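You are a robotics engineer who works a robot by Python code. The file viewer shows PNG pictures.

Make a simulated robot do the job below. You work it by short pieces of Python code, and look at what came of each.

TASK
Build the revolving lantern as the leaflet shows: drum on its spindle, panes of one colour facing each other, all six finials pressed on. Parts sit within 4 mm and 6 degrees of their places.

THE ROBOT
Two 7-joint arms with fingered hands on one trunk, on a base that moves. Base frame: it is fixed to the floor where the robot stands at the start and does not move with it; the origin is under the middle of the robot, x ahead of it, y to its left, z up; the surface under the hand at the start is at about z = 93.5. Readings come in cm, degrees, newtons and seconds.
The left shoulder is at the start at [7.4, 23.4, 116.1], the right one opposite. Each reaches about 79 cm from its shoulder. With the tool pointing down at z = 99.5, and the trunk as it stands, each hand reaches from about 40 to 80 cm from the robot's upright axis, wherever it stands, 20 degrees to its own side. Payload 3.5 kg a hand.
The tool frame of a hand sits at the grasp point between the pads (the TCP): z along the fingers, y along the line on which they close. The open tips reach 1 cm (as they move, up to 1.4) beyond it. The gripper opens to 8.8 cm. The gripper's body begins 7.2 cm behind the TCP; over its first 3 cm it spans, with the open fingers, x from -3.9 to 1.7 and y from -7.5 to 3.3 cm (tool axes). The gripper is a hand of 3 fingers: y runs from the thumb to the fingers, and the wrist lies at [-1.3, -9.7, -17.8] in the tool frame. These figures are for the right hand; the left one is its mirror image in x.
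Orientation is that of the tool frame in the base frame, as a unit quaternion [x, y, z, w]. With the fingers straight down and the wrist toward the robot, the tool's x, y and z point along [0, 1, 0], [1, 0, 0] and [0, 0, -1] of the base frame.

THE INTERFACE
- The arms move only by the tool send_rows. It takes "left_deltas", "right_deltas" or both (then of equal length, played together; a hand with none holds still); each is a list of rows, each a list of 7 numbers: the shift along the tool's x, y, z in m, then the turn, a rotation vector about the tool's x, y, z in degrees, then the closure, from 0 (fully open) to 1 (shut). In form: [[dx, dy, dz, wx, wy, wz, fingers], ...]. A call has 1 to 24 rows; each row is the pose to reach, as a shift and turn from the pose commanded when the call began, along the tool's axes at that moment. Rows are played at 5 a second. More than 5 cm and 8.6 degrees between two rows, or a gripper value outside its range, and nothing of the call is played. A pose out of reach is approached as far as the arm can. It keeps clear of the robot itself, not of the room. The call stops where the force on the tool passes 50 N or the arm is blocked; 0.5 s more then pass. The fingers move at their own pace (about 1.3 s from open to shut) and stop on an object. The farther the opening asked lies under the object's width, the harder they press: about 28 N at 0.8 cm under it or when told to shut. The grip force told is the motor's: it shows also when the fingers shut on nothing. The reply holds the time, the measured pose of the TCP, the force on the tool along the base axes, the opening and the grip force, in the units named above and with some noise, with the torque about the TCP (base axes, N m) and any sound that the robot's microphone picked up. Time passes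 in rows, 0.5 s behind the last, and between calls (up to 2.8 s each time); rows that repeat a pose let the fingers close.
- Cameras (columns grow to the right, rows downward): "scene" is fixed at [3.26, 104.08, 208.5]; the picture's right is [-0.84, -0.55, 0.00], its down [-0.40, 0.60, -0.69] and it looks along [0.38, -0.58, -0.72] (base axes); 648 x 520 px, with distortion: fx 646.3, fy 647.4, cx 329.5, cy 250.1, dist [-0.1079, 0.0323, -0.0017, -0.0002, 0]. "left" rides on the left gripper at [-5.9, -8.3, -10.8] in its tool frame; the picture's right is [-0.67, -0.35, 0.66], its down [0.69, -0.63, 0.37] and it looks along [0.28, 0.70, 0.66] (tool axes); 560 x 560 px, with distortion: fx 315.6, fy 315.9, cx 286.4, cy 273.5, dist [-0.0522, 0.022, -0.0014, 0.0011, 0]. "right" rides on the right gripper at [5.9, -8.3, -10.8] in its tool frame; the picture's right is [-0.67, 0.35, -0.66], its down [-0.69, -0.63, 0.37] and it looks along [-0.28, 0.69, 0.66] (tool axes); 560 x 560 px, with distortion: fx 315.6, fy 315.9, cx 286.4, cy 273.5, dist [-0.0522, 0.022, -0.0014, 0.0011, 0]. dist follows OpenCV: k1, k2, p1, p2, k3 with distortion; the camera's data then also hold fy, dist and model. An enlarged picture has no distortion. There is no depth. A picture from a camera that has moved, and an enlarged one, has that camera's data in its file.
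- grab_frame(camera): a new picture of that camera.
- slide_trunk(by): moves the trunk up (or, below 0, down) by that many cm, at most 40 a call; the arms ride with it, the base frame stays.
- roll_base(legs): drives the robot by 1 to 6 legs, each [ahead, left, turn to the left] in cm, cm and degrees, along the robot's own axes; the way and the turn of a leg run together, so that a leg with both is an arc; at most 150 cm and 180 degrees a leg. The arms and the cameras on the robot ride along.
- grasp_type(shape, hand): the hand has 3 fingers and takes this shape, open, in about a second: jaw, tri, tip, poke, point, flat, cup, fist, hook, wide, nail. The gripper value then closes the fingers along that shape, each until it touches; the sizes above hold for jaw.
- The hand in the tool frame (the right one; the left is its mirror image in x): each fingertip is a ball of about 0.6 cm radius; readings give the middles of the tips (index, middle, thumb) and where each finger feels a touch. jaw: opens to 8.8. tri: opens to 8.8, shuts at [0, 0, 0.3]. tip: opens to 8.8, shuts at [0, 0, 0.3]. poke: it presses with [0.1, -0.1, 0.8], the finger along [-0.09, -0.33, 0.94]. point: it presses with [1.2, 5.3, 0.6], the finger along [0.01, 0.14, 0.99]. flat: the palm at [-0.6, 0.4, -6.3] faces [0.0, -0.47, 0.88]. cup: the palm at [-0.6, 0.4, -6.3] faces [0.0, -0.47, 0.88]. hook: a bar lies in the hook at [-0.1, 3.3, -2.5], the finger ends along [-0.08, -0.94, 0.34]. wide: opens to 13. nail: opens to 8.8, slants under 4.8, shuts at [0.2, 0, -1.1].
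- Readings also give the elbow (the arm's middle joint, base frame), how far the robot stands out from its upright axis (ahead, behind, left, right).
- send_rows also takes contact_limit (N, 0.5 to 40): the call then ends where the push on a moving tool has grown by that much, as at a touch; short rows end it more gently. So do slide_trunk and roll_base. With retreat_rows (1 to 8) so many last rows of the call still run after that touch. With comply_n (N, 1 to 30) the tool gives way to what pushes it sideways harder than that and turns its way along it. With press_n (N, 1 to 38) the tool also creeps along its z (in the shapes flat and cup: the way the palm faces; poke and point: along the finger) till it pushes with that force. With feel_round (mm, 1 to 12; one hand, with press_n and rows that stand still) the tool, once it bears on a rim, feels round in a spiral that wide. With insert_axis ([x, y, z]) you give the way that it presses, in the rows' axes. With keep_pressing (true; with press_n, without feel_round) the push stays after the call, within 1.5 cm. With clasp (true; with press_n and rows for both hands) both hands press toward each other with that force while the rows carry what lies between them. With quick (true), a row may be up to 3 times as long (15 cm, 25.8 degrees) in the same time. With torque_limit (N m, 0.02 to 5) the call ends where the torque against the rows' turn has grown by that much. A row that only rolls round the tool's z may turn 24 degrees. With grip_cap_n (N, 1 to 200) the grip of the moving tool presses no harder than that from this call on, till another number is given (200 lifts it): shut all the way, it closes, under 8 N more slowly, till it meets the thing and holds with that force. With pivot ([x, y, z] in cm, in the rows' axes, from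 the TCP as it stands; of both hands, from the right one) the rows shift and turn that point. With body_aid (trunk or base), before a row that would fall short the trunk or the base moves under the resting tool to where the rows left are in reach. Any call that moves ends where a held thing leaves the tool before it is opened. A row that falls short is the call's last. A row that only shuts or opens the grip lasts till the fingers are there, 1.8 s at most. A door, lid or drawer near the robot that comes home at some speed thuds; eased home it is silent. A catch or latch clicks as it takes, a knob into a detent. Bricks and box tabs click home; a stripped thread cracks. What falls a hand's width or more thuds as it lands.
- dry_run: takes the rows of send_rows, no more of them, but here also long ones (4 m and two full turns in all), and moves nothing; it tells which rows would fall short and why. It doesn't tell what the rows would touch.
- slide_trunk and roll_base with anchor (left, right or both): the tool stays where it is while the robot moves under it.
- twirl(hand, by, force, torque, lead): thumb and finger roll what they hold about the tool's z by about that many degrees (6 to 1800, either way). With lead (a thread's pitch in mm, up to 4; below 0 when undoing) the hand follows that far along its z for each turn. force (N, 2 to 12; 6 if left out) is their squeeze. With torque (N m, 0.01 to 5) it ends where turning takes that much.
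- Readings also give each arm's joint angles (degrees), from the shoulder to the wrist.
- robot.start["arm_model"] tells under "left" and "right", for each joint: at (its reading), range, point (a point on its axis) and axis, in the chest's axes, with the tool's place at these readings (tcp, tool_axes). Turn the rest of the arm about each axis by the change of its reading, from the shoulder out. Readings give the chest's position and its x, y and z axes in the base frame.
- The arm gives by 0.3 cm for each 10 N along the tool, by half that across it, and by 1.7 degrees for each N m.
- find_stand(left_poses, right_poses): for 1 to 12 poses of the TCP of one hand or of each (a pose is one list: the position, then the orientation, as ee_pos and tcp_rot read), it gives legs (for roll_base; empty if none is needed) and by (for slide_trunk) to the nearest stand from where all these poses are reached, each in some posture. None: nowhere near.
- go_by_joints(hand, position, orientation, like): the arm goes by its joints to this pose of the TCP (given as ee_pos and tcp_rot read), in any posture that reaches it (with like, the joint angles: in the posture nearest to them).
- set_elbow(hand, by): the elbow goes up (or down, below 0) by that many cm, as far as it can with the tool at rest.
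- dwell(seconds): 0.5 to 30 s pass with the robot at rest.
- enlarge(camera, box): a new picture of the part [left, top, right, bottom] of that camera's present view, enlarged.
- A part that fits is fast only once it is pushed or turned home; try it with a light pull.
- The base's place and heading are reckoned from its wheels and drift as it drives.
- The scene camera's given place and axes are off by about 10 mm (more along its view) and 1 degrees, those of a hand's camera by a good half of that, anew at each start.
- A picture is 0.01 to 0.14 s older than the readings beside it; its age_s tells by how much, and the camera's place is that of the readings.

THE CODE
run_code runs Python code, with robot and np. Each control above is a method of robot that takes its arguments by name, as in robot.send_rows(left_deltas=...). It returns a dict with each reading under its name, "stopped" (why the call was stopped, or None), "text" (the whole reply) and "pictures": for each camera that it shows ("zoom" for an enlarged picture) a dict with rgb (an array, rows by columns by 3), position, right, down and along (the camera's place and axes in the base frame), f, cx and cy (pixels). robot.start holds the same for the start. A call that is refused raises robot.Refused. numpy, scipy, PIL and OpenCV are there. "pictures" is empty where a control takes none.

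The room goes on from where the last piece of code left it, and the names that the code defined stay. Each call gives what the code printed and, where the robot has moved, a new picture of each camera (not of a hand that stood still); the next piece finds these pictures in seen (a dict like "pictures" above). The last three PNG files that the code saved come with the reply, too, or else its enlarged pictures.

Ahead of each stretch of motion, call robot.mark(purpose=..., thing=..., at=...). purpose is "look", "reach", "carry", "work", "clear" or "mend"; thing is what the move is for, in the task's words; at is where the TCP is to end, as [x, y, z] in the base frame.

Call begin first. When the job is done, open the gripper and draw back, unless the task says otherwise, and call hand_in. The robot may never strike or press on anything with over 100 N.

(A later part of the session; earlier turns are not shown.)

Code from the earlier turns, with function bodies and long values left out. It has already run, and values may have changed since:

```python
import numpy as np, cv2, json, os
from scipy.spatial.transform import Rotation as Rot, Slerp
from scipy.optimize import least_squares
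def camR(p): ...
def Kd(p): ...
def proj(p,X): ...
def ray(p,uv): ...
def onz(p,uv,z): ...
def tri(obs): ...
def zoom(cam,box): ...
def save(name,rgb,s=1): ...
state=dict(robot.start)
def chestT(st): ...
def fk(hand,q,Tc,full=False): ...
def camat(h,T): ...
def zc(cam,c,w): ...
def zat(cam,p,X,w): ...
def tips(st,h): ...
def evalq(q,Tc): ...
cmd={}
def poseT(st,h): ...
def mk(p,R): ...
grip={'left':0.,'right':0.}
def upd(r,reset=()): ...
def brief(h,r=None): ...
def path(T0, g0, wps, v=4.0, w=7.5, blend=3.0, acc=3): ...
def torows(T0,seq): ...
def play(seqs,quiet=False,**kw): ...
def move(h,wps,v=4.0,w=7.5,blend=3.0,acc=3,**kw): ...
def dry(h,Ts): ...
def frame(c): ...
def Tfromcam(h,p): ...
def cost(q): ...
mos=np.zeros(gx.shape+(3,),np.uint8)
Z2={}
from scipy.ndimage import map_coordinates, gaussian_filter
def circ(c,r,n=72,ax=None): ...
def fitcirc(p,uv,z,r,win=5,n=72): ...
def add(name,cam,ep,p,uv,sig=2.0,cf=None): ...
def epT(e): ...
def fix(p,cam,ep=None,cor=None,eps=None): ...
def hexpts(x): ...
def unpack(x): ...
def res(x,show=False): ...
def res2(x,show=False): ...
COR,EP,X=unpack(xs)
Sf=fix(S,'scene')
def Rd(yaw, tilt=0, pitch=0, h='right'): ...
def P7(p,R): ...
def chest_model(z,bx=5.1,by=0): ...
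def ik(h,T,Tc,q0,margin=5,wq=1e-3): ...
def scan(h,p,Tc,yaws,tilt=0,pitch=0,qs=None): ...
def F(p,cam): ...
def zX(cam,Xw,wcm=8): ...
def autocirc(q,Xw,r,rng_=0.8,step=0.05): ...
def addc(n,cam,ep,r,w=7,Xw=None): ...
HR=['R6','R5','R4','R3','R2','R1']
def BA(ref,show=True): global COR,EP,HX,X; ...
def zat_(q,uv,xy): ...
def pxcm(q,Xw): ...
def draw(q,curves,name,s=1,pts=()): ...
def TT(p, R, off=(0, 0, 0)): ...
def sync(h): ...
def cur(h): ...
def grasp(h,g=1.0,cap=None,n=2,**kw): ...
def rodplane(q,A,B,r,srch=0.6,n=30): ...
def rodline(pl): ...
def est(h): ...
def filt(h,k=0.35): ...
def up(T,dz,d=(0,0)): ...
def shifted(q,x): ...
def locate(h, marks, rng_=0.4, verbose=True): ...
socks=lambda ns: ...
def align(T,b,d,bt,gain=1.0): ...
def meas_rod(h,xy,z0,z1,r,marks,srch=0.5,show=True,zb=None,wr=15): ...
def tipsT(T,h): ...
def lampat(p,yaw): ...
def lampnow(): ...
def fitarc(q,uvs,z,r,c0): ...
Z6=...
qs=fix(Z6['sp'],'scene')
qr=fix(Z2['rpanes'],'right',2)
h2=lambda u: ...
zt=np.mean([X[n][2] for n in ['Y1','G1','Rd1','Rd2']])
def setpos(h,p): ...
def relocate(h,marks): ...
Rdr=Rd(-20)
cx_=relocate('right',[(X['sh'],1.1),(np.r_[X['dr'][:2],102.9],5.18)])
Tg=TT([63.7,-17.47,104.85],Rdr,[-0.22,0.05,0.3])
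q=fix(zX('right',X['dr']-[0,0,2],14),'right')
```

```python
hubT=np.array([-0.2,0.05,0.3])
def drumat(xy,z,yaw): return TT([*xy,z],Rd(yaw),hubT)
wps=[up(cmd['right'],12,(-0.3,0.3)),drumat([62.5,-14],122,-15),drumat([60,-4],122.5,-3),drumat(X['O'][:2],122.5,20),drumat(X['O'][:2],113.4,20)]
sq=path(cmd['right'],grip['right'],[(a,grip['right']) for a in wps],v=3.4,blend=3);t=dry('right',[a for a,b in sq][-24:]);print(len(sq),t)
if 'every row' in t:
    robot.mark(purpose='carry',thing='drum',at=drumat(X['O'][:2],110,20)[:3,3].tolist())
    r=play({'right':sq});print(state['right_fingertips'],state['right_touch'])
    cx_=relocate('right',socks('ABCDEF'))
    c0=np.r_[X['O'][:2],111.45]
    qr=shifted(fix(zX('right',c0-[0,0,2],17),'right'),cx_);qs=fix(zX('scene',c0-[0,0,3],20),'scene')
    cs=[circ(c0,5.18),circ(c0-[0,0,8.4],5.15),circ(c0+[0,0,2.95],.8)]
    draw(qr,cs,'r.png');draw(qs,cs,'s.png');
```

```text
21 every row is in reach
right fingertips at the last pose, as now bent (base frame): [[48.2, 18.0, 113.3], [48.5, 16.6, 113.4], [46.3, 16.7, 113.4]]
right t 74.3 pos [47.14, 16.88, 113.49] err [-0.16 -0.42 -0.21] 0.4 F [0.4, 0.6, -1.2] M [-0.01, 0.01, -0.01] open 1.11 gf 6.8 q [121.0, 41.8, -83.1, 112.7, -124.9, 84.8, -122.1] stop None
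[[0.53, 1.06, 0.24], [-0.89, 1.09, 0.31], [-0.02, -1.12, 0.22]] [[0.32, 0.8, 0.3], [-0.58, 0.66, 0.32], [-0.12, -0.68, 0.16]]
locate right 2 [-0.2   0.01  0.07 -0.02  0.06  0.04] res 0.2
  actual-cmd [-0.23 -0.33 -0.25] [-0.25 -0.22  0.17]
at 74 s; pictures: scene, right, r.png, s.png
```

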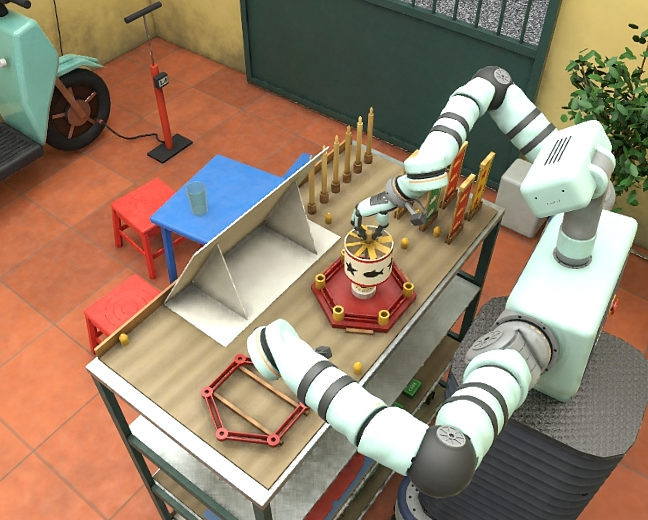

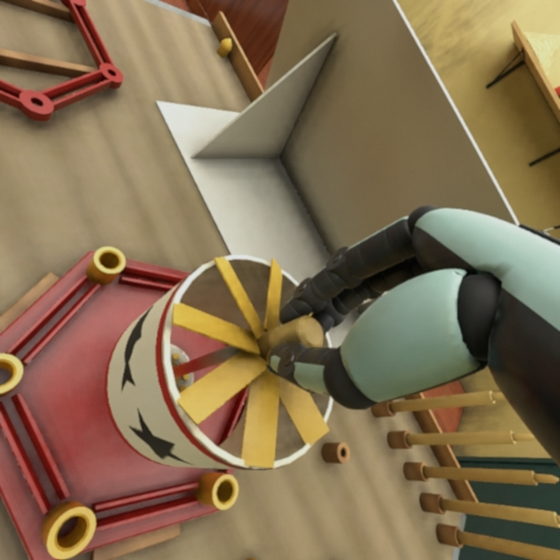

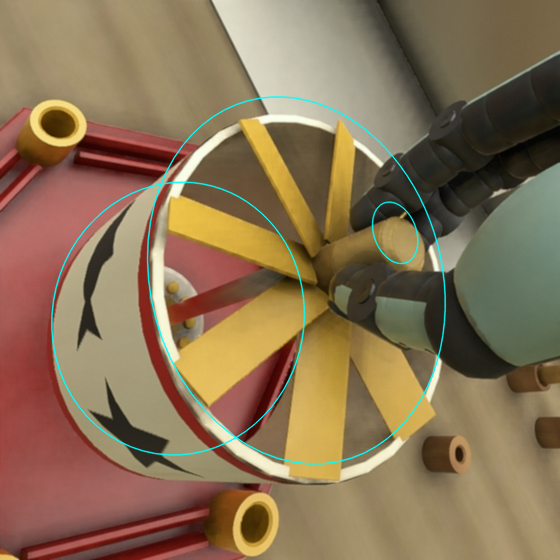

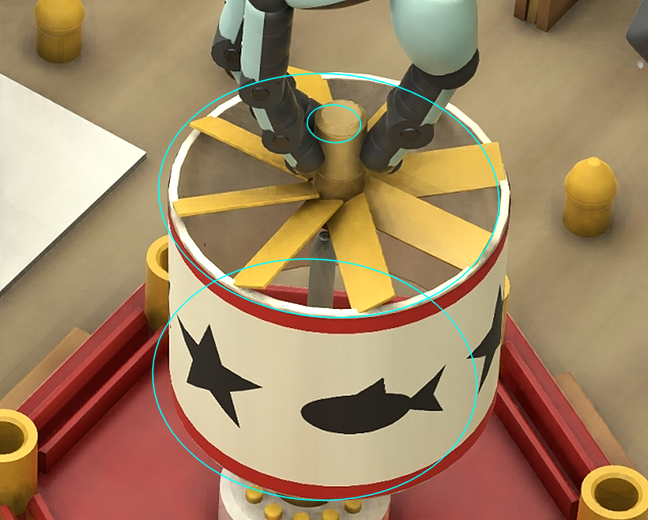

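```python
def fitmodel(qs_,fn,x0,wins=(20,10,5,3,2),prior=None,scale=None,thr=6):
    ims=[gaussian_filter(q['rgb'].astype(float),(1,1,0)) for q in qs_];x=np.array(x0,float)
    for w in wins:
        tg=[]
        for q,im in zip(qs_,ims):
            A,D=fn(x,q);u=proj(q,A);t=proj(q,A+0.01*D)-u;t/=np.linalg.norm(t,axis=1)[:,None]+1e-12;nm=np.c_[t[:,1],-t[:,0]]
            s=np.arange(-w-1,w+1.01,0.25);pp=u[:,None]+nm[:,None]*s[None,:,None]
            val=np.stack([map_coordinates(im[...,k],[pp[...,1],pp[...,0]],order=1,mode='nearest') for k in range(3)],-1)
            g=np.linalg.norm(val[:,8:]-val[:,:-8],axis=-1);gw=g*np.exp(-0.5*(s[4:-4]/w)**2);k=gw.argmax(1);H,W=im.shape[:2]
            ok=(g.max(1)>thr)&(u[:,0]>3)&(u[:,0]<W-3)&(u[:,1]>3)&(u[:,1]<H-3)
            tg.append((u+nm*s[4:-4][k][:,None],nm,ok))
        def f(y):
            r=[((proj(q,fn(y,q)[0])-e)*nm).sum(1)[ok] for q,(e,nm,ok) in zip(qs_,tg)]
            if prior is not None: r.append((y-np.array(x0))/prior)
            return np.concatenate(r)
        o=least_squares(f,x,loss='cauchy',f_scale=max(w/4,.5),diff_step=None,x_scale='jac');x=o.x
    print('  fit median px',np.median(abs(o.fun)).round(2),'inliers',(abs(o.fun)<1).mean().round(2))
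    return x
def drumfn(x,q):
    c=x[:3];ax=np.array([x[3]/57.3,x[4]/57.3,1]);ax/=np.linalg.norm(ax)
    v=q['position']-c;e1=v-ax*(v@ax);dist=np.linalg.norm(e1);e1/=dist;e2=np.cross(ax,e1);r=5.17;a0=np.arccos(r/dist)
    A=[];D=[]
    def arc(h,ts):
        for t in ts: A.append(c+h*ax+r*(np.cos(t)*e1+np.sin(t)*e2));D.append(-np.sin(t)*e1+np.cos(t)*e2)
    arc(0,np.linspace(a0,2*np.pi-a0,60));arc(-8.4,np.linspace(-a0,a0,50))
    for sg in (-1,1):
        for h in np.linspace(-8,-.4,20): A.append(c+h*ax+r*(np.cos(a0)*e1+sg*np.sin(a0)*e2));D.append(ax)
    return np.array(A),np.array(D)
def showfit(qs_,fn,x,name='m.png',s=1):
    ims=[]
    for q in qs_:
        im=cv2.resize(np.ascontiguousarray(q['rgb']),None,fx=s,fy=s,interpolation=cv2.INTER_CUBIC)
        for u in (proj(q,fn(x,q)[0])+.5)*s-.5: cv2.circle(im,(int(round(u[0]*16)),int(round(u[1]*16))),14,(0,255,255),-1,cv2.LINE_AA,4)
        ims.append(im)
    H=max(i.shape[0] for i in ims);save(name,np.hstack([np.pad(i,((0,H-i.shape[0]),(0,0),(0,0))) for i in ims]))
xd=fitmodel([qr,qs],drumfn,[47.2,16.75,111.3,1,1]);print(xd,xd[:2]-X['O'][:2]);showfit([qr,qs],drumfn,xd)
```

```text
fit median px 0.95 inliers 0.52
[ 47.3   16.67 111.09   0.92   1.47] [-0.11 -0.47]
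at 74 s; pictures: m.png
```

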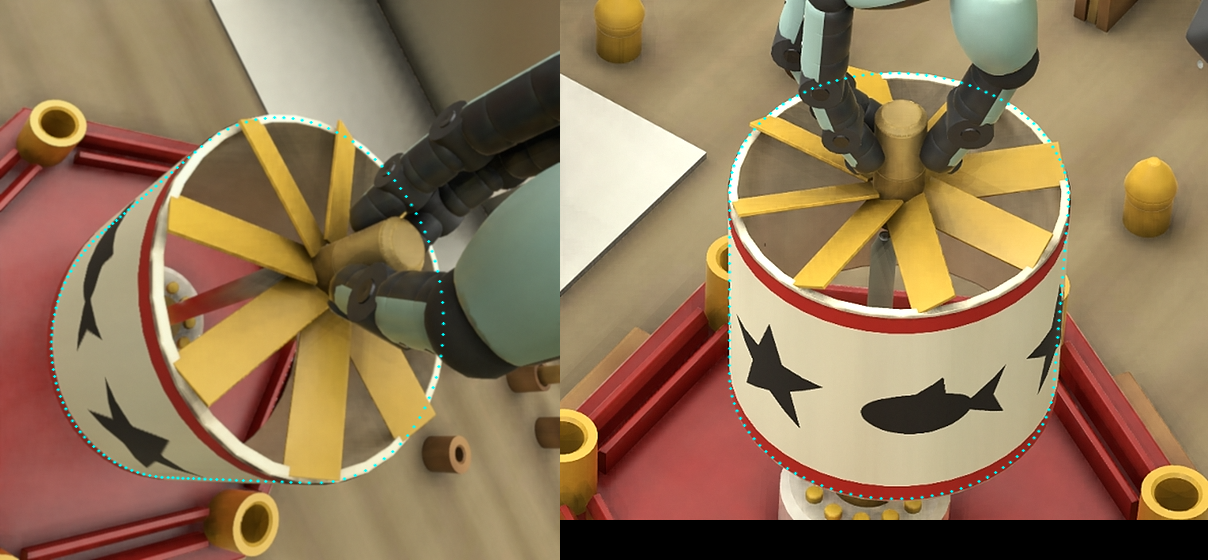

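```python
T1=align(cmd['right'],xd[:3],[xd[3],xd[4],57.3],[*X['O'][:2],110.9])
robot.mark(purpose='work',thing='drum',at=up(T1,-3.5)[:3,3].tolist())
g=grip['right']
seq=path(cmd['right'],g,[(T1,g)],v=0.5,w=1.5,acc=2)+[(up(T1,-z),g) for z in np.arange(0.25,4.4,0.3)]
r=play({'right':seq},contact_limit=2.5);print(T1[:3,3],state['right_touch'])
def drumnow(x0):
    global qr,qs
    cx_=locate('right',socks('ABCDEF'));c0=np.array(x0[:3])
    qr=shifted(fix(zX('right',c0-[0,0,2],17),'right'),cx_);qs=fix(zX('scene',c0-[0,0,3],20),'scene')
    xd=fitmodel([qr,qs],drumfn,x0,wins=(12,6,3,2));print(xd,xd[:2]-X['O'][:2]);showfit([qr,qs],drumfn,xd);return xd
xd=drumnow([*X['O'][:2],110.9+state['right_ee_pos'][2]-T1[2,3],0,0])
```

```text
right t 77.6 pos [47.46, 17.5, 110.55] err [0. 0. 0.] 0.0 F [0.2, -0.3, 0.2] M [0.0, -0.04, -0.01] open 1.16 gf 8.5 q [118.1, 40.3, -84.9, 114.7, -130.4, 82.4, -116.4] stop stopped in row 14 (right hand): the force on the tool changed by as much as was asked; the commanded pose now lies on the row's line, as far along as the tool got
[ 47.15  17.38 113.26] [[0.45, 0.76, 0.27], [-0.63, 0.76, 0.16], [-0.06, -0.72, 0.23]]
locate right 3 [-0.26 -0.02  0.07 -0.11 -0.09  0.06] res 24.4
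  fit median px 0.78 inliers 0.6
[ 47.56  17.09 108.16  -0.17   0.01] [ 0.15 -0.04]
at 78 s; pictures: scene, right, m.png
```

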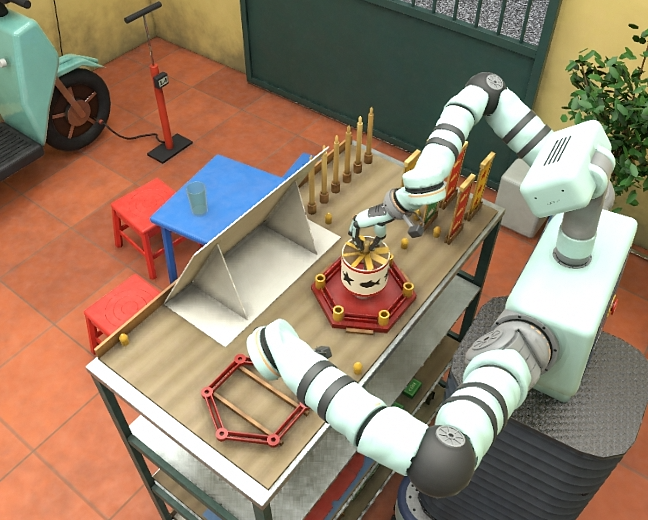

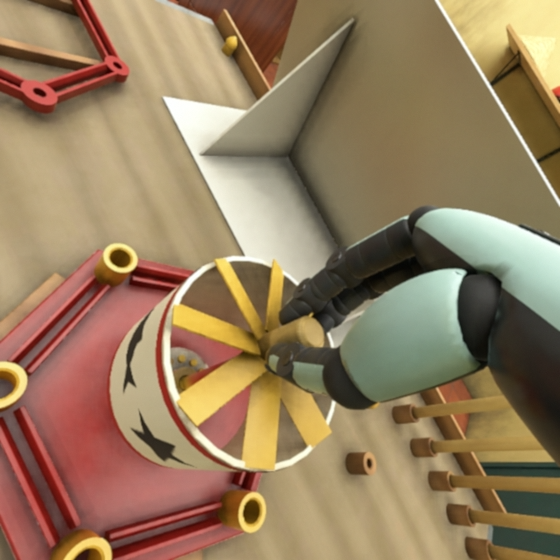

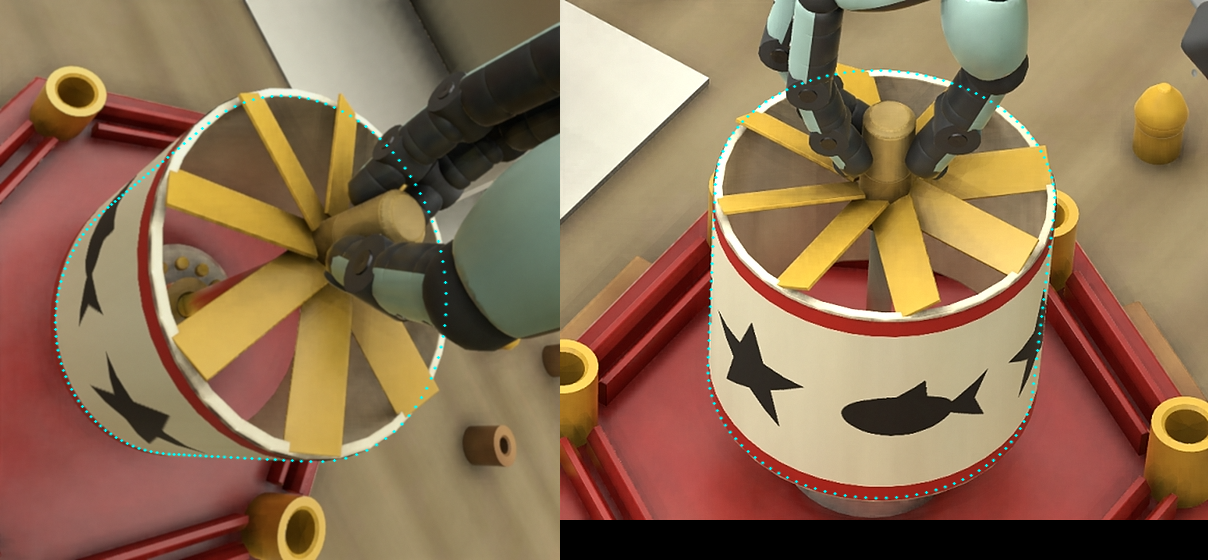

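```python
T0=cmd['right'].copy();filt('right',0.5)
Tc=chestT(state)
for n in ['p1','p2','p6']: print(n,scan('right',[*X[n][:2],108.8],Tc,[-20,0,10,20,30,40]))
print('p1 tilt',scan('right',[*X['p1'][:2],108.8],Tc,[-10,0,10,20,30],tilt=25))
def postgrasp(n,yaw,tilt=0,z=108.5): return TT([*X[n][:2],z],Rd(yaw,tilt),[-0.22,0.05,0.3])
Tg=postgrasp('p6',-12)
seq=[(T0,0.66),(T0,0.64)]+path(T0,0.64,[(up(T0,8),0.64),(mk([58,-6,119.5],Rd(5)),0.64),(up(Tg,10),0.64),(up(Tg,6.0),0.64)],v=4,blend=5)
t=dry('right',[a for a,b in seq]+[Tg]);print(len(seq),t)
if 'every row' in t:
    robot.mark(purpose='clear',thing='drum',at=up(T0,8)[:3,3].tolist())
    r=play({'right':seq[:6]},quiet=True) if False else None
    robot.mark(purpose='reach',thing='post',at=Tg[:3,3].tolist())
    r=play({'right':seq})
    qs=fix(zX('scene',[*X['O'][:2],104],22),'scene')
    xd=fitmodel([qs],drumfn,[*X['O'][:2],108.1,0,0],wins=(8,4,2),prior=np.array([.02,.02,1,2,2]));print(xd);showfit([qs],drumfn,xd)
```

```text
p1 -20:ok 0:ok 10:ok 20:0.9 30:3.0 40:5.2
p2 -20:ok 0:ok 10:ok 20:1.5 30:3.6 40:5.8
p6 -20:ok 0:1.4 10:3.5 20:5.7 30:7.8 40:9.8
p1 tilt -10:ok 0:ok 10:ok 20:2.8 30:5.6
20 every row is in reach
right fingertips at the last pose, as now bent (base frame): [[71.6, -25.3, 108.5], [71.4, -26.7, 108.6], [69.4, -25.2, 108.6]]
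right t 83.1 pos [70.57, -25.46, 114.75] err [-0.09  0.05 -0.05] 0.16 F [0.3, -0.8, -0.5] M [0.02, 0.01, 0.0] open 3.23 gf 0.1 q [105.0, 69.0, -89.8, 65.2, -111.4, 73.6, -167.2] stop None
  fit median px 0.35 inliers 0.83
[ 47.26  17.5  108.73   0.15   0.06]
at 83 s; pictures: scene, right, m.png
```

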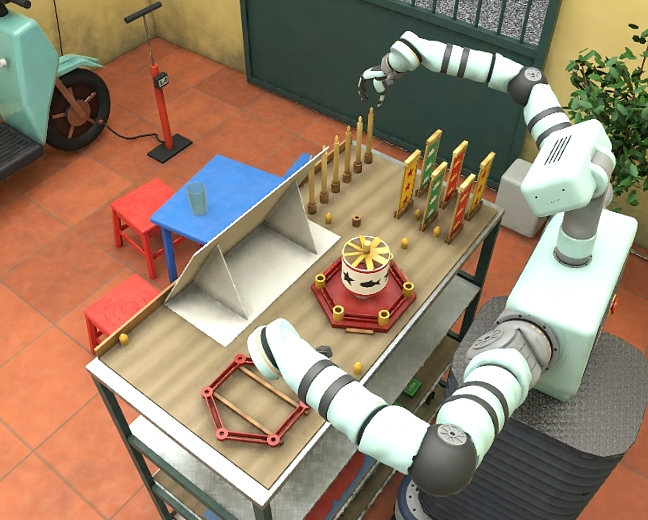

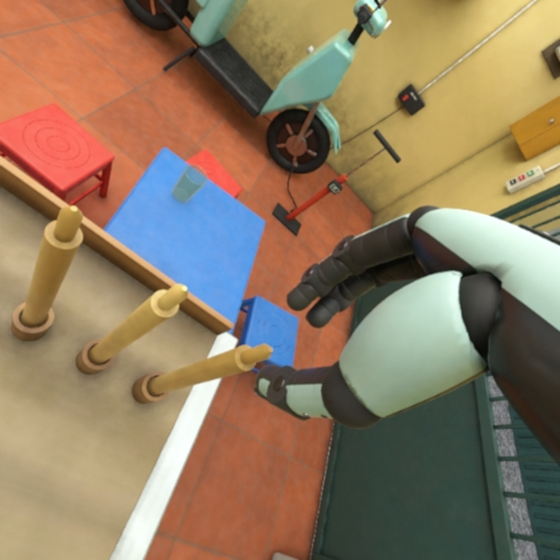

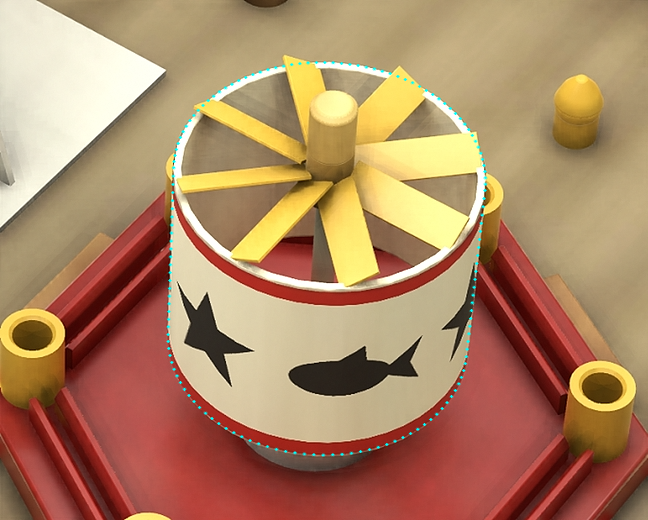

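```python
crop=mos[660:980,620:900];save('a.png',crop,4)
crop2=mos[660:980,160:440];save('b.png',crop2,4)
```

```text
at 83 s; pictures: a.png, b.png
```

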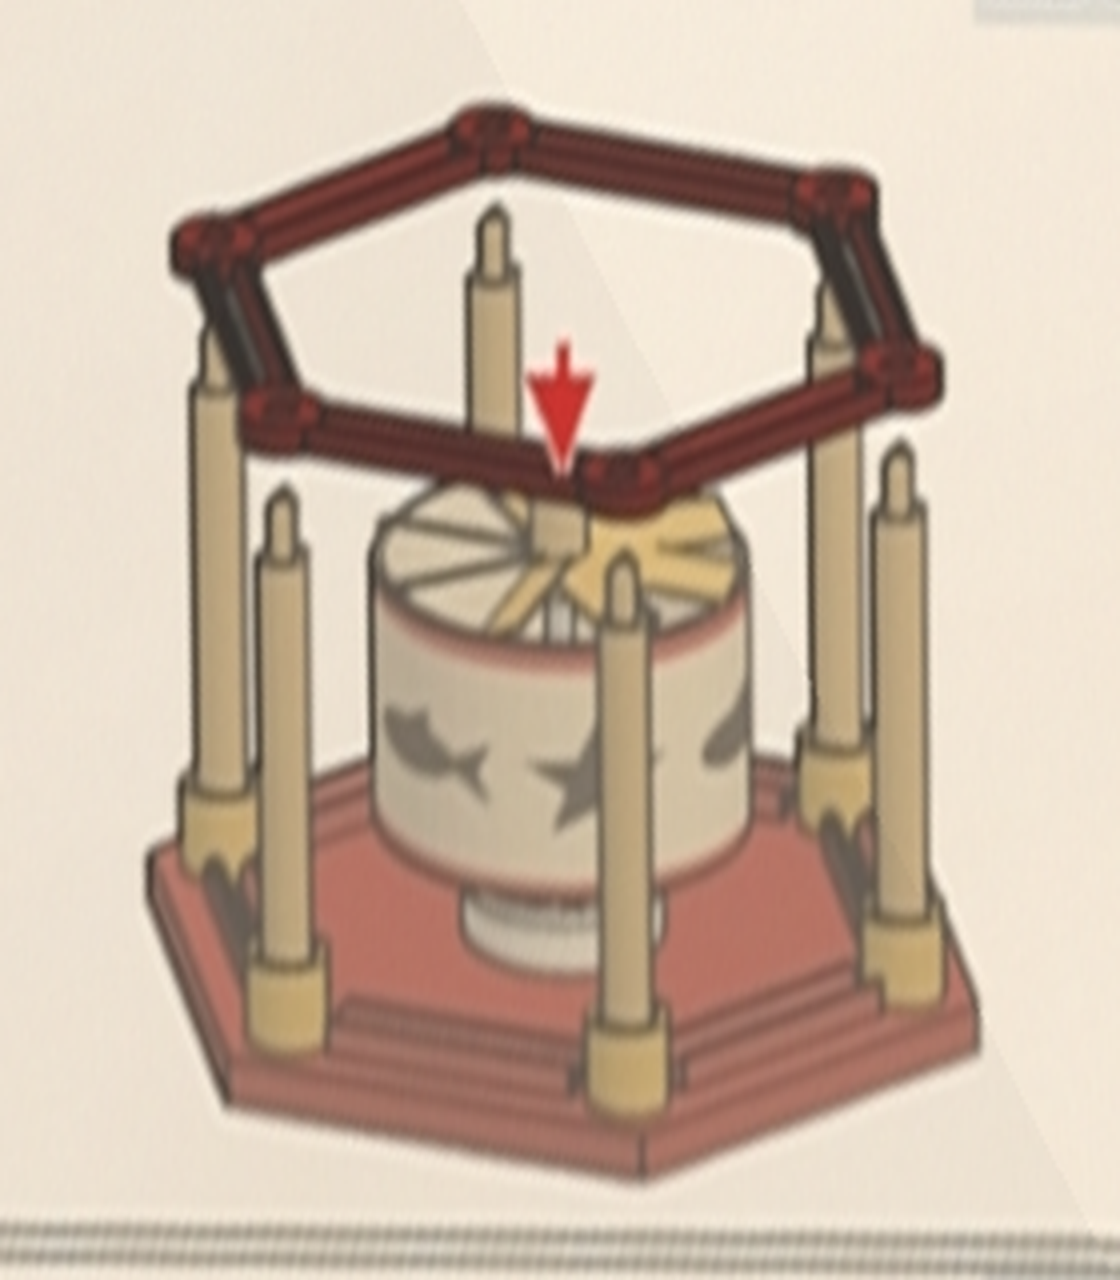

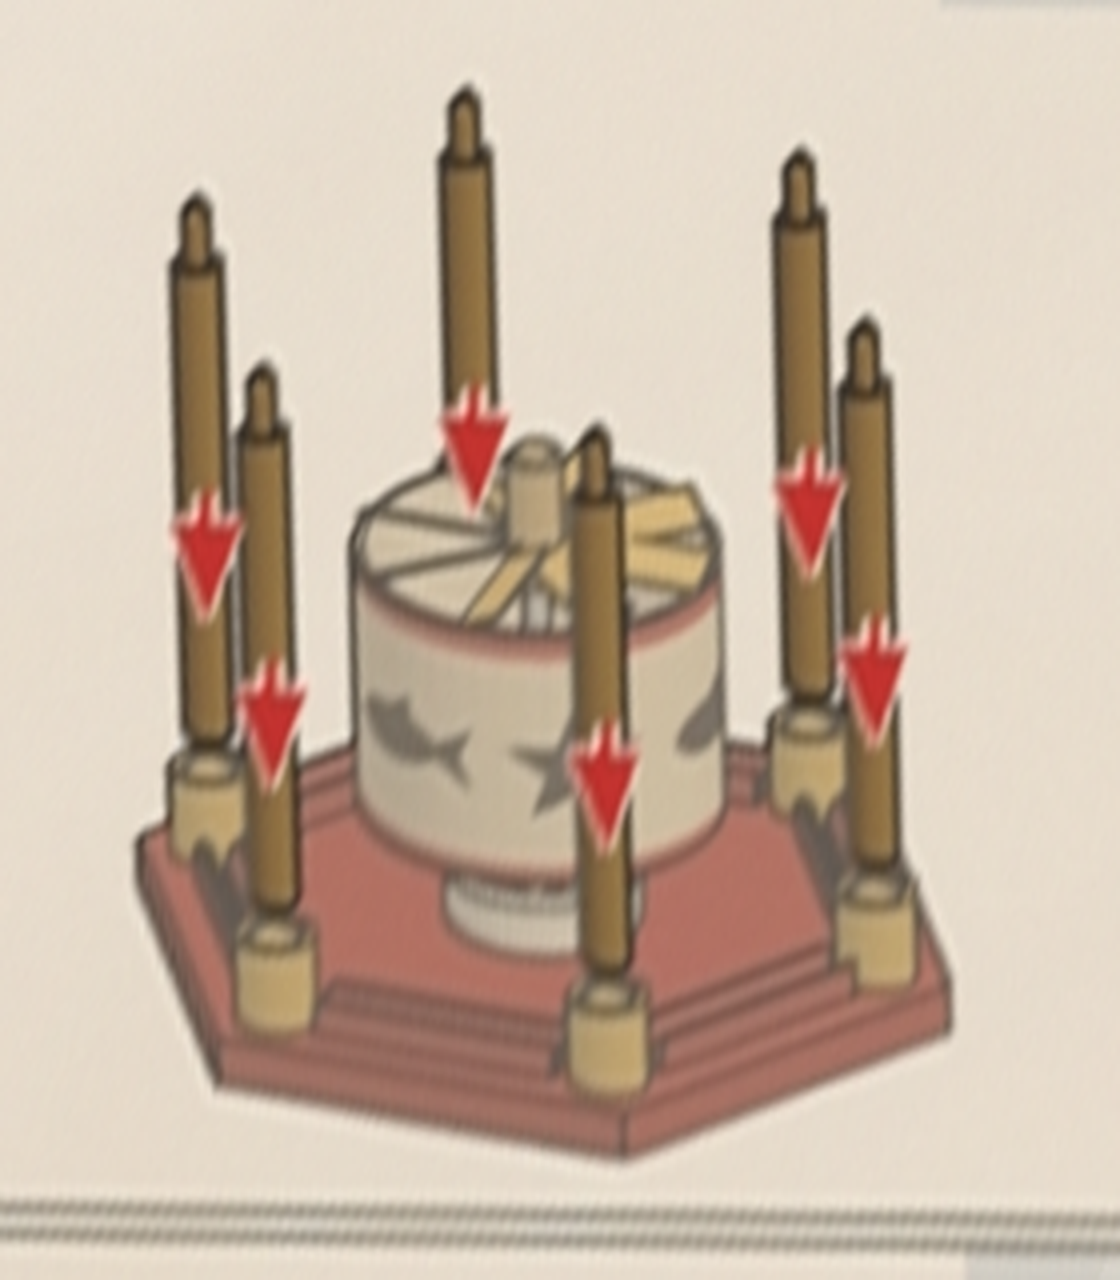

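```python
for i in range(1,7):
    n='p%d'%i;c=np.r_[X[n][:2],96.95];q=fix(zX('scene',c,12),'scene');uv,rr,rs=autocirc(q,c,1.13,0.3)
    X['h%d'%i]=onz(q,[uv],96.95)[0];print(n,X['h%d'%i]-c,round(rr,3),round(rs,2))
hold=lambda ids:[(X['h%d'%i],1.13) for i in ids]
cx_=relocate('right',hold([3,4,5,6]))
q=shifted(fix(zX('right',X['p6']-[0,-2,5],15),'right'),cx_)
draw(q,[circ(a,b) for a,b in hold([4,5,6])]+[circ([*X[n][:2],110.5],.7) for n in ['p5','p6']]+[circ(t,.55,ax=t-q['position']) for t in tipsT(cmd['right'],'right')],'a.png',2,[X['p5'],X['p6']]);
```

```text
p1 [ 0.14 -0.23  0.  ] 1.199 0.18
p2 [ 0.16 -0.29  0.  ] 1.199 0.19
p3 [ 0.15 -0.26  0.  ] 1.198 0.03
p4 [ 0.14 -0.28  0.  ] 1.197 0.22
p5 [ 0.13 -0.26  0.  ] 1.2 0.21
p6 [ 0.16 -0.33  0.  ] 1.199 0.2
no marks
  actual-cmd [-0.04  0.13 -0.1 ] [-0.13  0.04  0.02]
at 83 s; pictures: a.png
```

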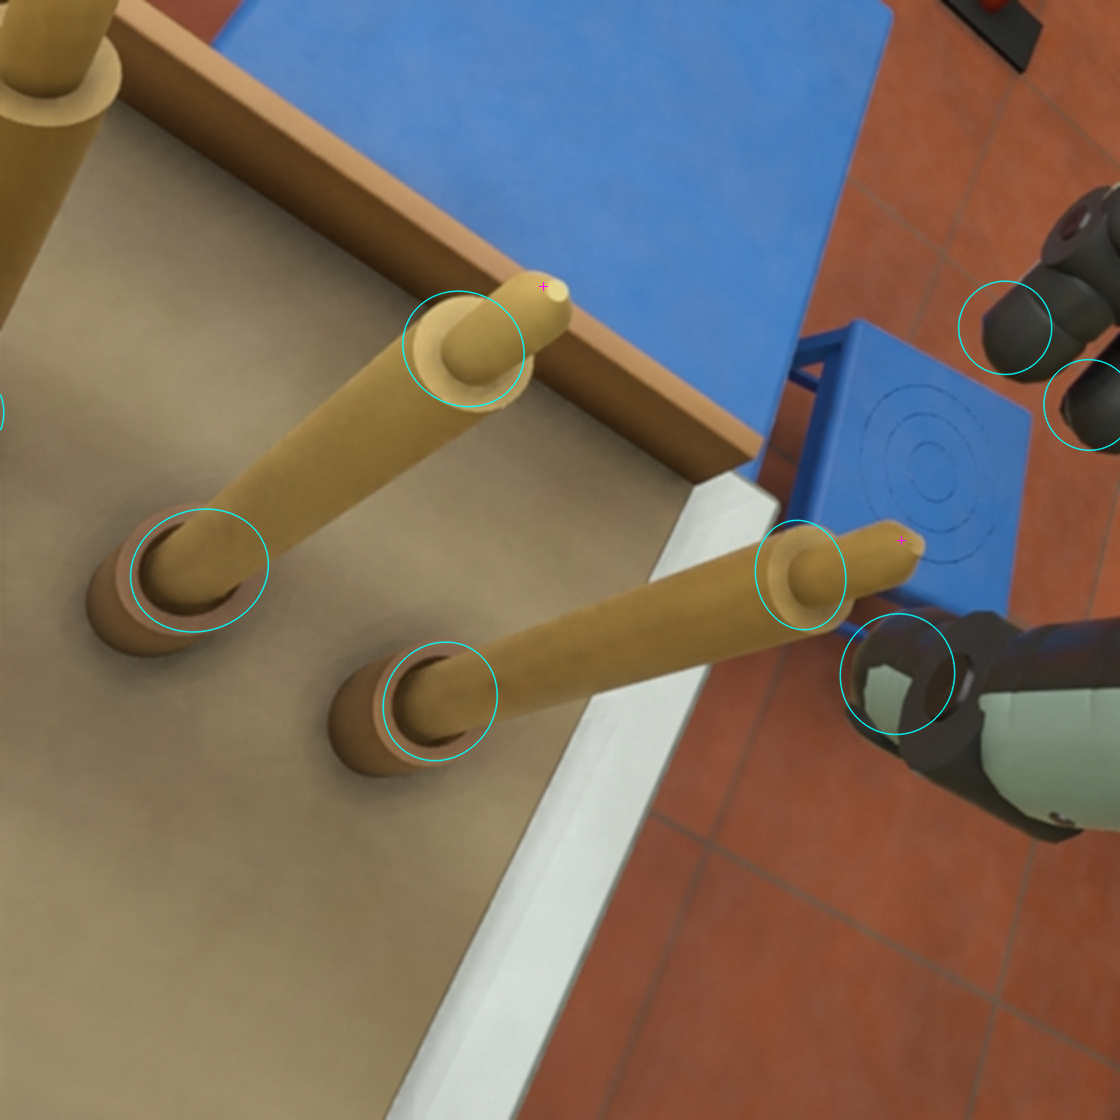

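```python
for i in range(1,7):
    h_=X['h%d'%i];v=h_-Sf['position'];X['h%d'%i]=h_+v*(0.27/v[2]);print(X['h%d'%i]-X['p%d'%i],end=' ')
hold=lambda ids:[(X['h%d'%i],1.195) for i in ids]
cx_=relocate('right',hold([3,4,5,6])+[(np.r_[X[n][:2],110.5],.7) for n in ['p5','p6']])
q=shifted(fix(zX('right',X['p6']-[0,-2,5],15),'right'),cx_)
draw(q,[circ(a,b) for a,b in hold([4,5,6])]+[circ([*X[n][:2],110.5],.7) for n in ['p5','p6']],'a.png',1,[X['p5'],X['p6']])
def postgrasp(n,yaw,tilt=0,z=108.5): return TT([*X[n][:2],z],Rd(yaw,tilt),[-0.32,0.05,0.3])
Tg=postgrasp('p6',-12)
r=move('right',[(Tg,0.67)],v=2.2,acc=2)
r=grasp('right',0.95,cap=11,n=1)
q=fix(zX('right',X['p6']-[0,0,7],15),'right');save('b.png',q['rgb'])
```

```text
[ -0.02   0.02 -15.42] [ -0.01  -0.03 -15.42] [ -0.01   0.01 -15.42] [ -0.02   0.01 -15.42] [ -0.03   0.04 -15.42] [ -0.    -0.02 -15.42] locate right 5 [ 0.08  0.11 -0.09  0.05  0.17 -0.04] res 0.6
  actual-cmd [ 0.08  0.11 -0.09] [-0.04  0.01  0.01]
right t 84.4 pos [70.64, -25.65, 109.0] err [-0.04 -0.24  0.2 ] 0.35 F [0.5, -0.4, -0.3] M [0.0, -0.02, -0.01] open 3.08 gf 0.0 q [98.5, 70.1, -89.4, 70.0, -113.1, 66.1, -160.0] stop None
right t 85.5 pos [70.65, -25.63, 109.0] err [-0.03 -0.22  0.2 ] 0.35 F [-0.3, 1.0, 0.5] M [0.01, -0.01, 0.01] open 1.15 gf 10.5 q [98.5, 70.1, -89.4, 70.0, -113.1, 66.1, -160.0] stop None
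[[0.48, 0.87, 0.24], [-0.97, 1.11, 0.29], [-0.01, -0.91, 0.12]] ['right_touch: [[0.19, 0.76, 0.33], [-0.7, 0.81, 0.2], [-0.05, -0.43, 0.03]]']
at 86 s; pictures: scene, right, a.png, b.png
```

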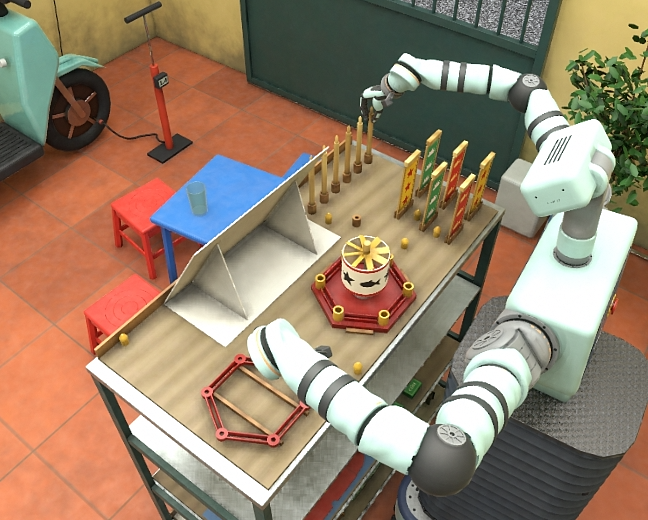

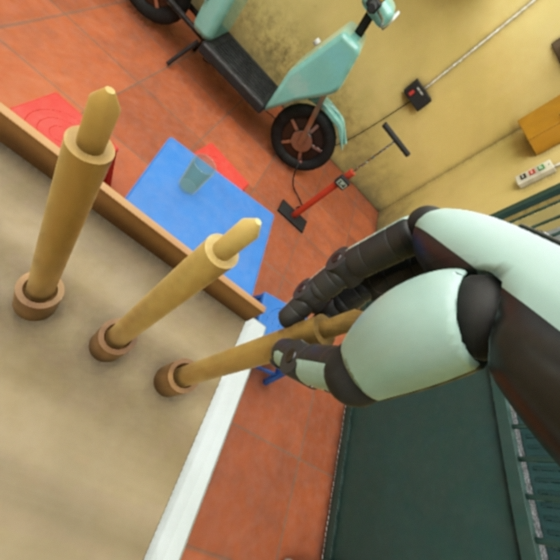

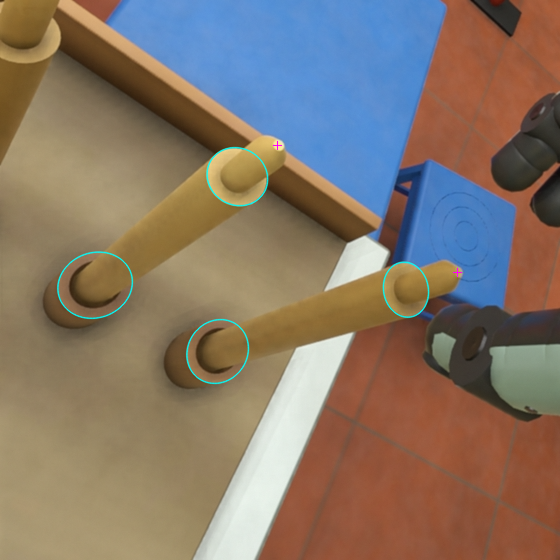

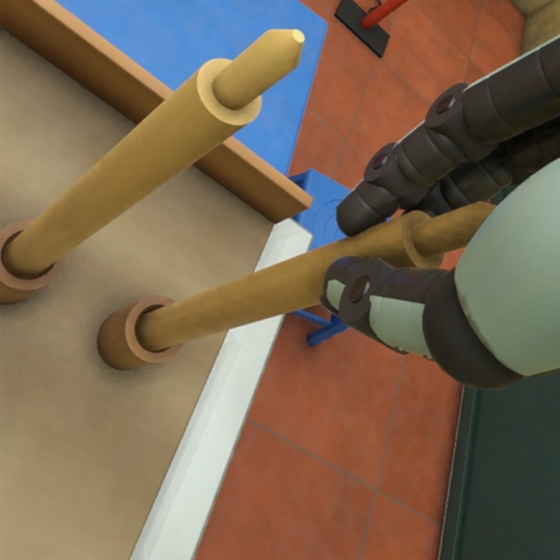

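```python
postT=np.array([-0.33,0.25,0.3]);PL=14.1   # post axis point in the tool frame; length below it
def postat(xy,zb,yaw,tilt=0,lean=(0,0)):
    R=Rd(yaw,tilt);return TT([*xy,zb+PL],R,postT)
rings=lambda: [(X[n],1.2) for n in HR]
wps=[up(cmd['right'],4.5),postat([62,-14],102,-5),postat([57.5,2],102,10),postat([56.8,22.5],101.8,22),postat(X['C'][:2],101.5,30),postat(X['C'][:2],99.8,30)]
sq=path(cmd['right'],grip['right'],[(a,grip['right']) for a in wps],v=3.8,blend=3.5);t=dry('right',[a for a,b in sq][-24:]);print(len(sq),t)
if 'every row' in t:
    robot.mark(purpose='carry',thing='post',at=postat(X['C'][:2],96.1,30)[:3,3].tolist())
    r=play({'right':sq});print(state['right_fingertips'],state['right_touch'])
    L,d=meas_rod('right',X['C'][:2],100.6,110,0.7,socks('BCDE')+rings(),srch=1.3,zb=99.8)
    print('axis in tool',cmd['right'][:3,:3].T@d*57.3)
```

```text
20 every row is in reach
right fingertips at the last pose, as now bent (base frame): [[48.2, 27.9, 114.1], [49.1, 26.7, 114.1], [46.9, 26.6, 114.3]]
right t 90.6 pos [47.8, 26.89, 114.56] err [ 0.   -0.37  0.36] 0.23 F [-0.3, 0.6, 0.0] M [-0.01, -0.02, -0.04] open 0.96 gf 10.9 q [122.7, 26.0, -80.8, 93.7, -120.3, 80.0, -132.0] stop None
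[[0.47, 0.75, 0.2], [-0.86, 1.05, 0.17], [-0.01, -0.85, 0.12]] [[0.16, 0.59, 0.19], [-0.74, 0.78, 0.23], [-0.17, -0.38, 0.18]]
locate right 7 [-0.3   0.02  0.1  -0.04 -0.03 -0.  ] res 0.5
[(-0.389, -0.469, 0.714, 4.2), (-0.408, -0.372, 0.703, 6.4)] planes angle 51.0 foot off [-0.28 -0.34] lean deg [ 0.58 -0.58]
axis in tool [ -0.79   0.22 -57.29]
at 91 s; pictures: scene, right, m.png
```

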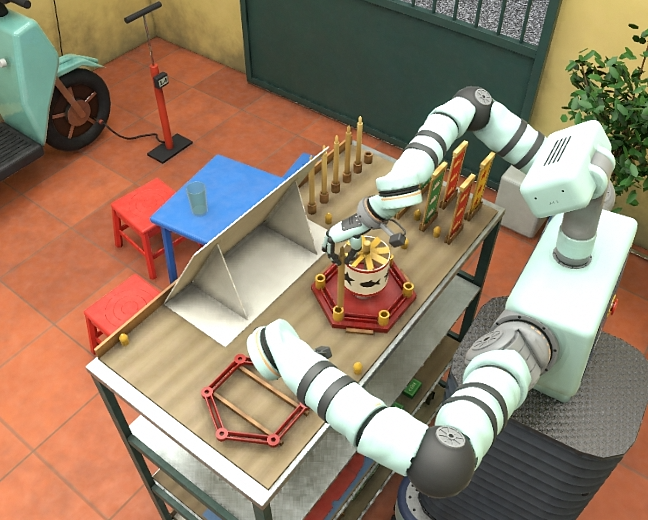

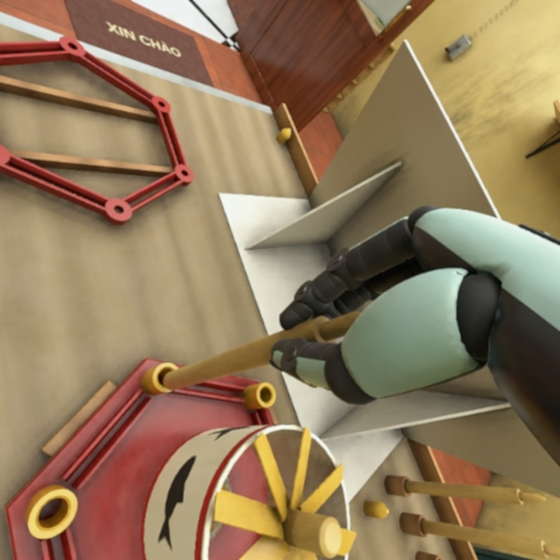

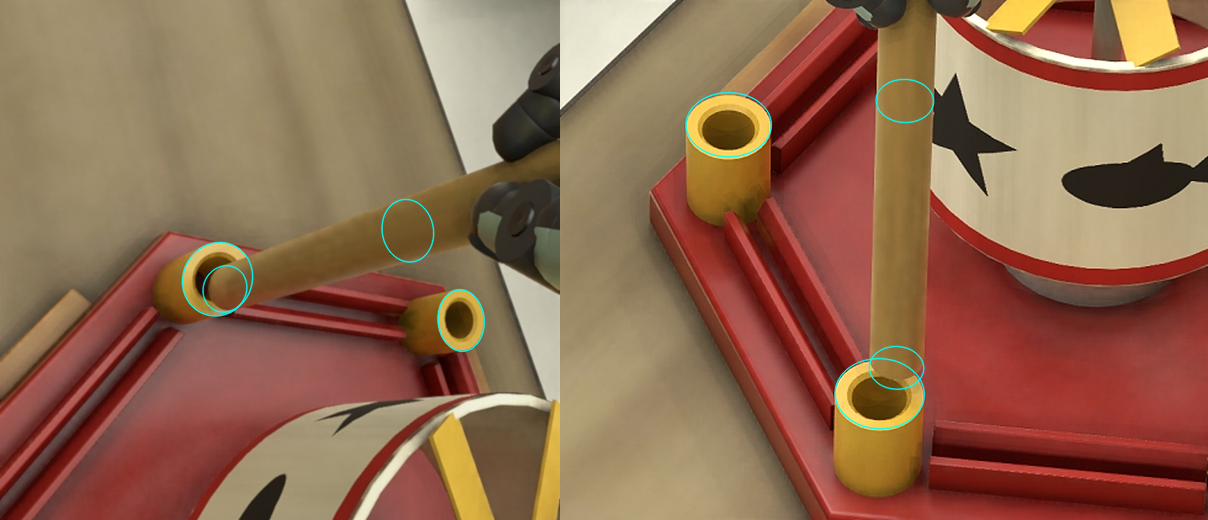

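```python
def insert_post(n,L,d,zb=100.0,lim=4.5):
    g=grip['right'];T1=align(cmd['right'],L(zb),d,[*X[n][:2],99.6])
    robot.mark(purpose='work',thing='post',at=up(T1,-3.5)[:3,3].tolist())
    seq=path(cmd['right'],g,[(T1,g)],v=0.45,w=1.5,acc=2)+[(up(T1,-z),g) for z in np.r_[0.2,0.45,0.75,np.arange(1.1,4.4,0.45)]]
    r=play({'right':seq},contact_limit=lim);print('went down',round(T1[2,3]-est('right')[2],2),state['right_touch'],[l for l in r['text'].split('\n') if 'sound' in l])
    q=fix(zX('scene',[*X[n][:2],105],24),'scene')
    draw(q,[circ(X[n],1.15),circ([*X[n][:2],112.05],.7)],'s.png',1,[[*X[n][:2],114.2]]);return r
r=insert_post('C',L,d)
```

```text
right t 93.9 pos [47.93, 27.5, 110.53] err [0. 0. 0.] 0.0 F [-0.4, -0.7, 0.4] M [-0.01, 0.0, -0.02] open 0.89 gf 11.0 q [120.2, 23.5, -83.9, 95.0, -124.7, 77.5, -127.1] stop stopped in row 14 (right hand): the force on the tool changed by as much as was asked; the commanded pose now lies on the row's line, as far along as the tool got
went down 3.29 [[0.22, 0.59, 0.26], [-0.73, 0.78, 0.32], [-0.12, -0.5, 0.13]] []
at 94 s; pictures: scene, right, s.png
```

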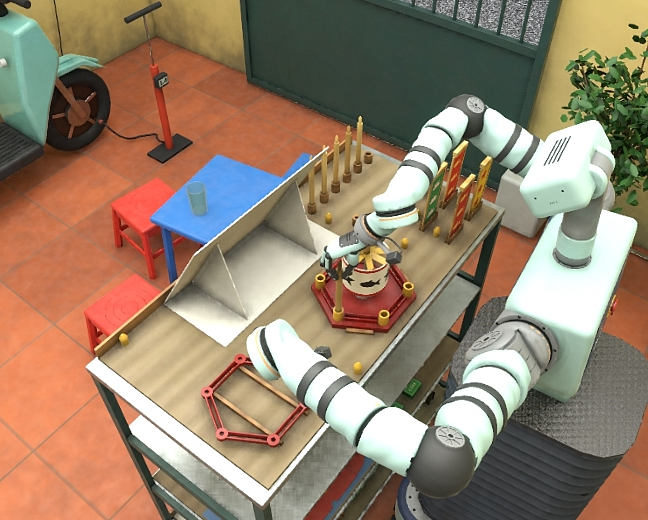

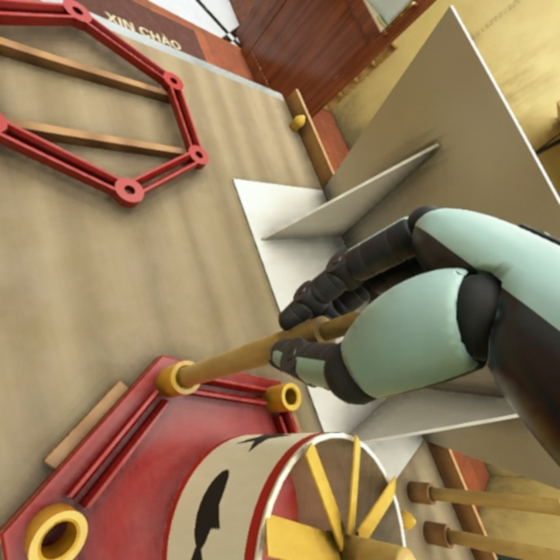

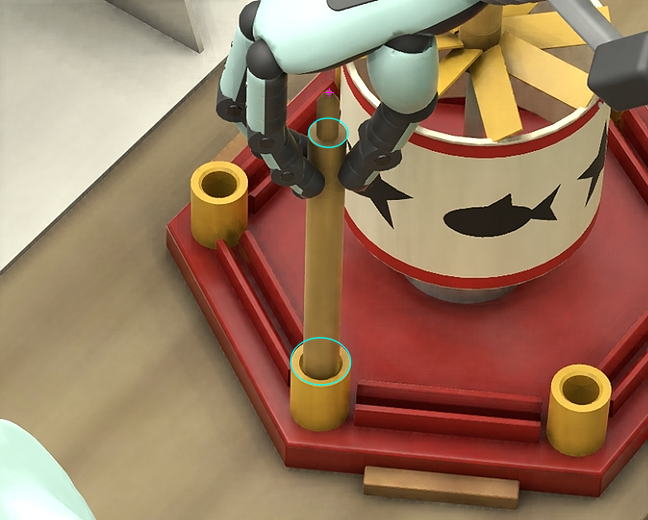

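```python
def fetch_post(n,yaw,tilt=0,via=None,z=108.5,left=None):
    filt('right',0.5);T0=cmd['right'].copy();Tg=postgrasp(n,yaw,tilt,z)
    via=via or [mk([57,-5,119.5],Rd(5,tilt/2))]
    robot.mark(purpose='clear',thing='post',at=up(T0,8)[:3,3].tolist())
    sq=path(T0,0.64,[(up(T0,8.5),0.64)]+[(a,0.64) for a in via]+[(up(Tg,10),0.64),(up(Tg,6.0),0.64)],v=4.2,blend=4)
    t=dry('right',[a for a,b in sq][-23:]+[Tg])
    if 'every row' not in t: print(t);return False
    play({'right':[(T0,0.64)]},quiet=True)
    robot.mark(purpose='reach',thing='post',at=Tg[:3,3].tolist())
    play({'right':sq})
    k=int(n[1]);relocate('right',hold(range(1,7))+[(np.r_[X['p%d'%j][:2],110.5],.7) for j in range(max(k-1,1),k+1)]+[(X['sh'],1.1)])
    move('right',[(Tg,0.67)],v=2.2,acc=2,quiet=True)
    grasp('right',0.95,cap=11,n=1)
    return all(a is not None for a in state.get('right_touch',[None]))
def carry_post(n,wps,yaw,tilt=0,marks='ABCDEF'):
    wps=[up(cmd['right'],4.5)]+wps+[postat(X[n][:2],101.5,yaw,tilt),postat(X[n][:2],99.8,yaw,tilt)]
    sq=path(cmd['right'],grip['right'],[(a,grip['right']) for a in wps],v=3.8,blend=3.5);t=dry('right',[a for a,b in sq][-23:]+[postat(X[n][:2],96,yaw,tilt)])
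    if 'every row' not in t: print(t);return None,None
    robot.mark(purpose='carry',thing='post',at=postat(X[n][:2],96.1,yaw,tilt)[:3,3].tolist())
    r=play({'right':sq});print(state['right_touch'])
    return meas_rod('right',X[n][:2],100.6,109.5,0.7,socks(marks)+rings(),srch=1.2,zb=99.9)
if fetch_post('p5',-8):
    L,d=carry_post('B',[postat([62,-11],102,0),postat([57.5,4],102,12)],22)
```

```text
right t 100.2 pos [71.28, -20.39, 114.74] err [ 0.2  -0.1  -0.06] 0.16 F [0.7, 0.3, -0.6] M [0.0, -0.04, -0.01] open 3.2 gf 0.0 q [106.2, 65.0, -89.5, 66.6, -111.7, 73.8, -165.3] stop None
locate right 6 [ 0.2   0.04  0.01  0.03  0.1  -0.09] res 1.1
  actual-cmd [ 0.24  0.2  -0.12] [0.08 0.14 0.04]
right t 102.6 pos [71.01, -20.6, 108.81] err [-0.07 -0.31  0.01] 0.16 F [-0.3, 0.1, 0.7] M [0.0, -0.03, 0.01] open 0.96 gf 10.0 q [100.1, 66.3, -89.6, 72.2, -114.3, 66.9, -157.7] stop None
[[0.47, 0.71, 0.36], [-1.03, 0.96, 0.3], [0.08, -0.87, 0.26]] ['right_touch: [[0.19, 0.51, 0.34], [-0.72, 0.78, 0.3], [-0.1, -0.45, 0.18]]']
right t 106.2 pos [55.52, 21.39, 114.19] err [-0.55 -0.27 -0.01] 0.57 F [0.4, 0.1, -0.6] M [-0.02, 0.02, 0.02] open 0.86 gf 11.0 q [119.2, 31.3, -84.1, 87.4, -119.9, 79.4, -137.4] stop None
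[[0.34, 0.4, 0.31], [-0.7, 0.7, 0.29], [-0.09, -0.47, 0.21]]
locate right 3 [-0.16 -0.01  0.02 -0.08  0.08  0.01] res 0.3
[(-0.936, -0.76, 0.755, 6.5), (-0.013, 0.345, 0.716, 4.5)] planes angle 39.0 foot off [ 0.8  -1.21] lean deg [2.47 0.49]
at 106 s; pictures: scene, right, m.png
```

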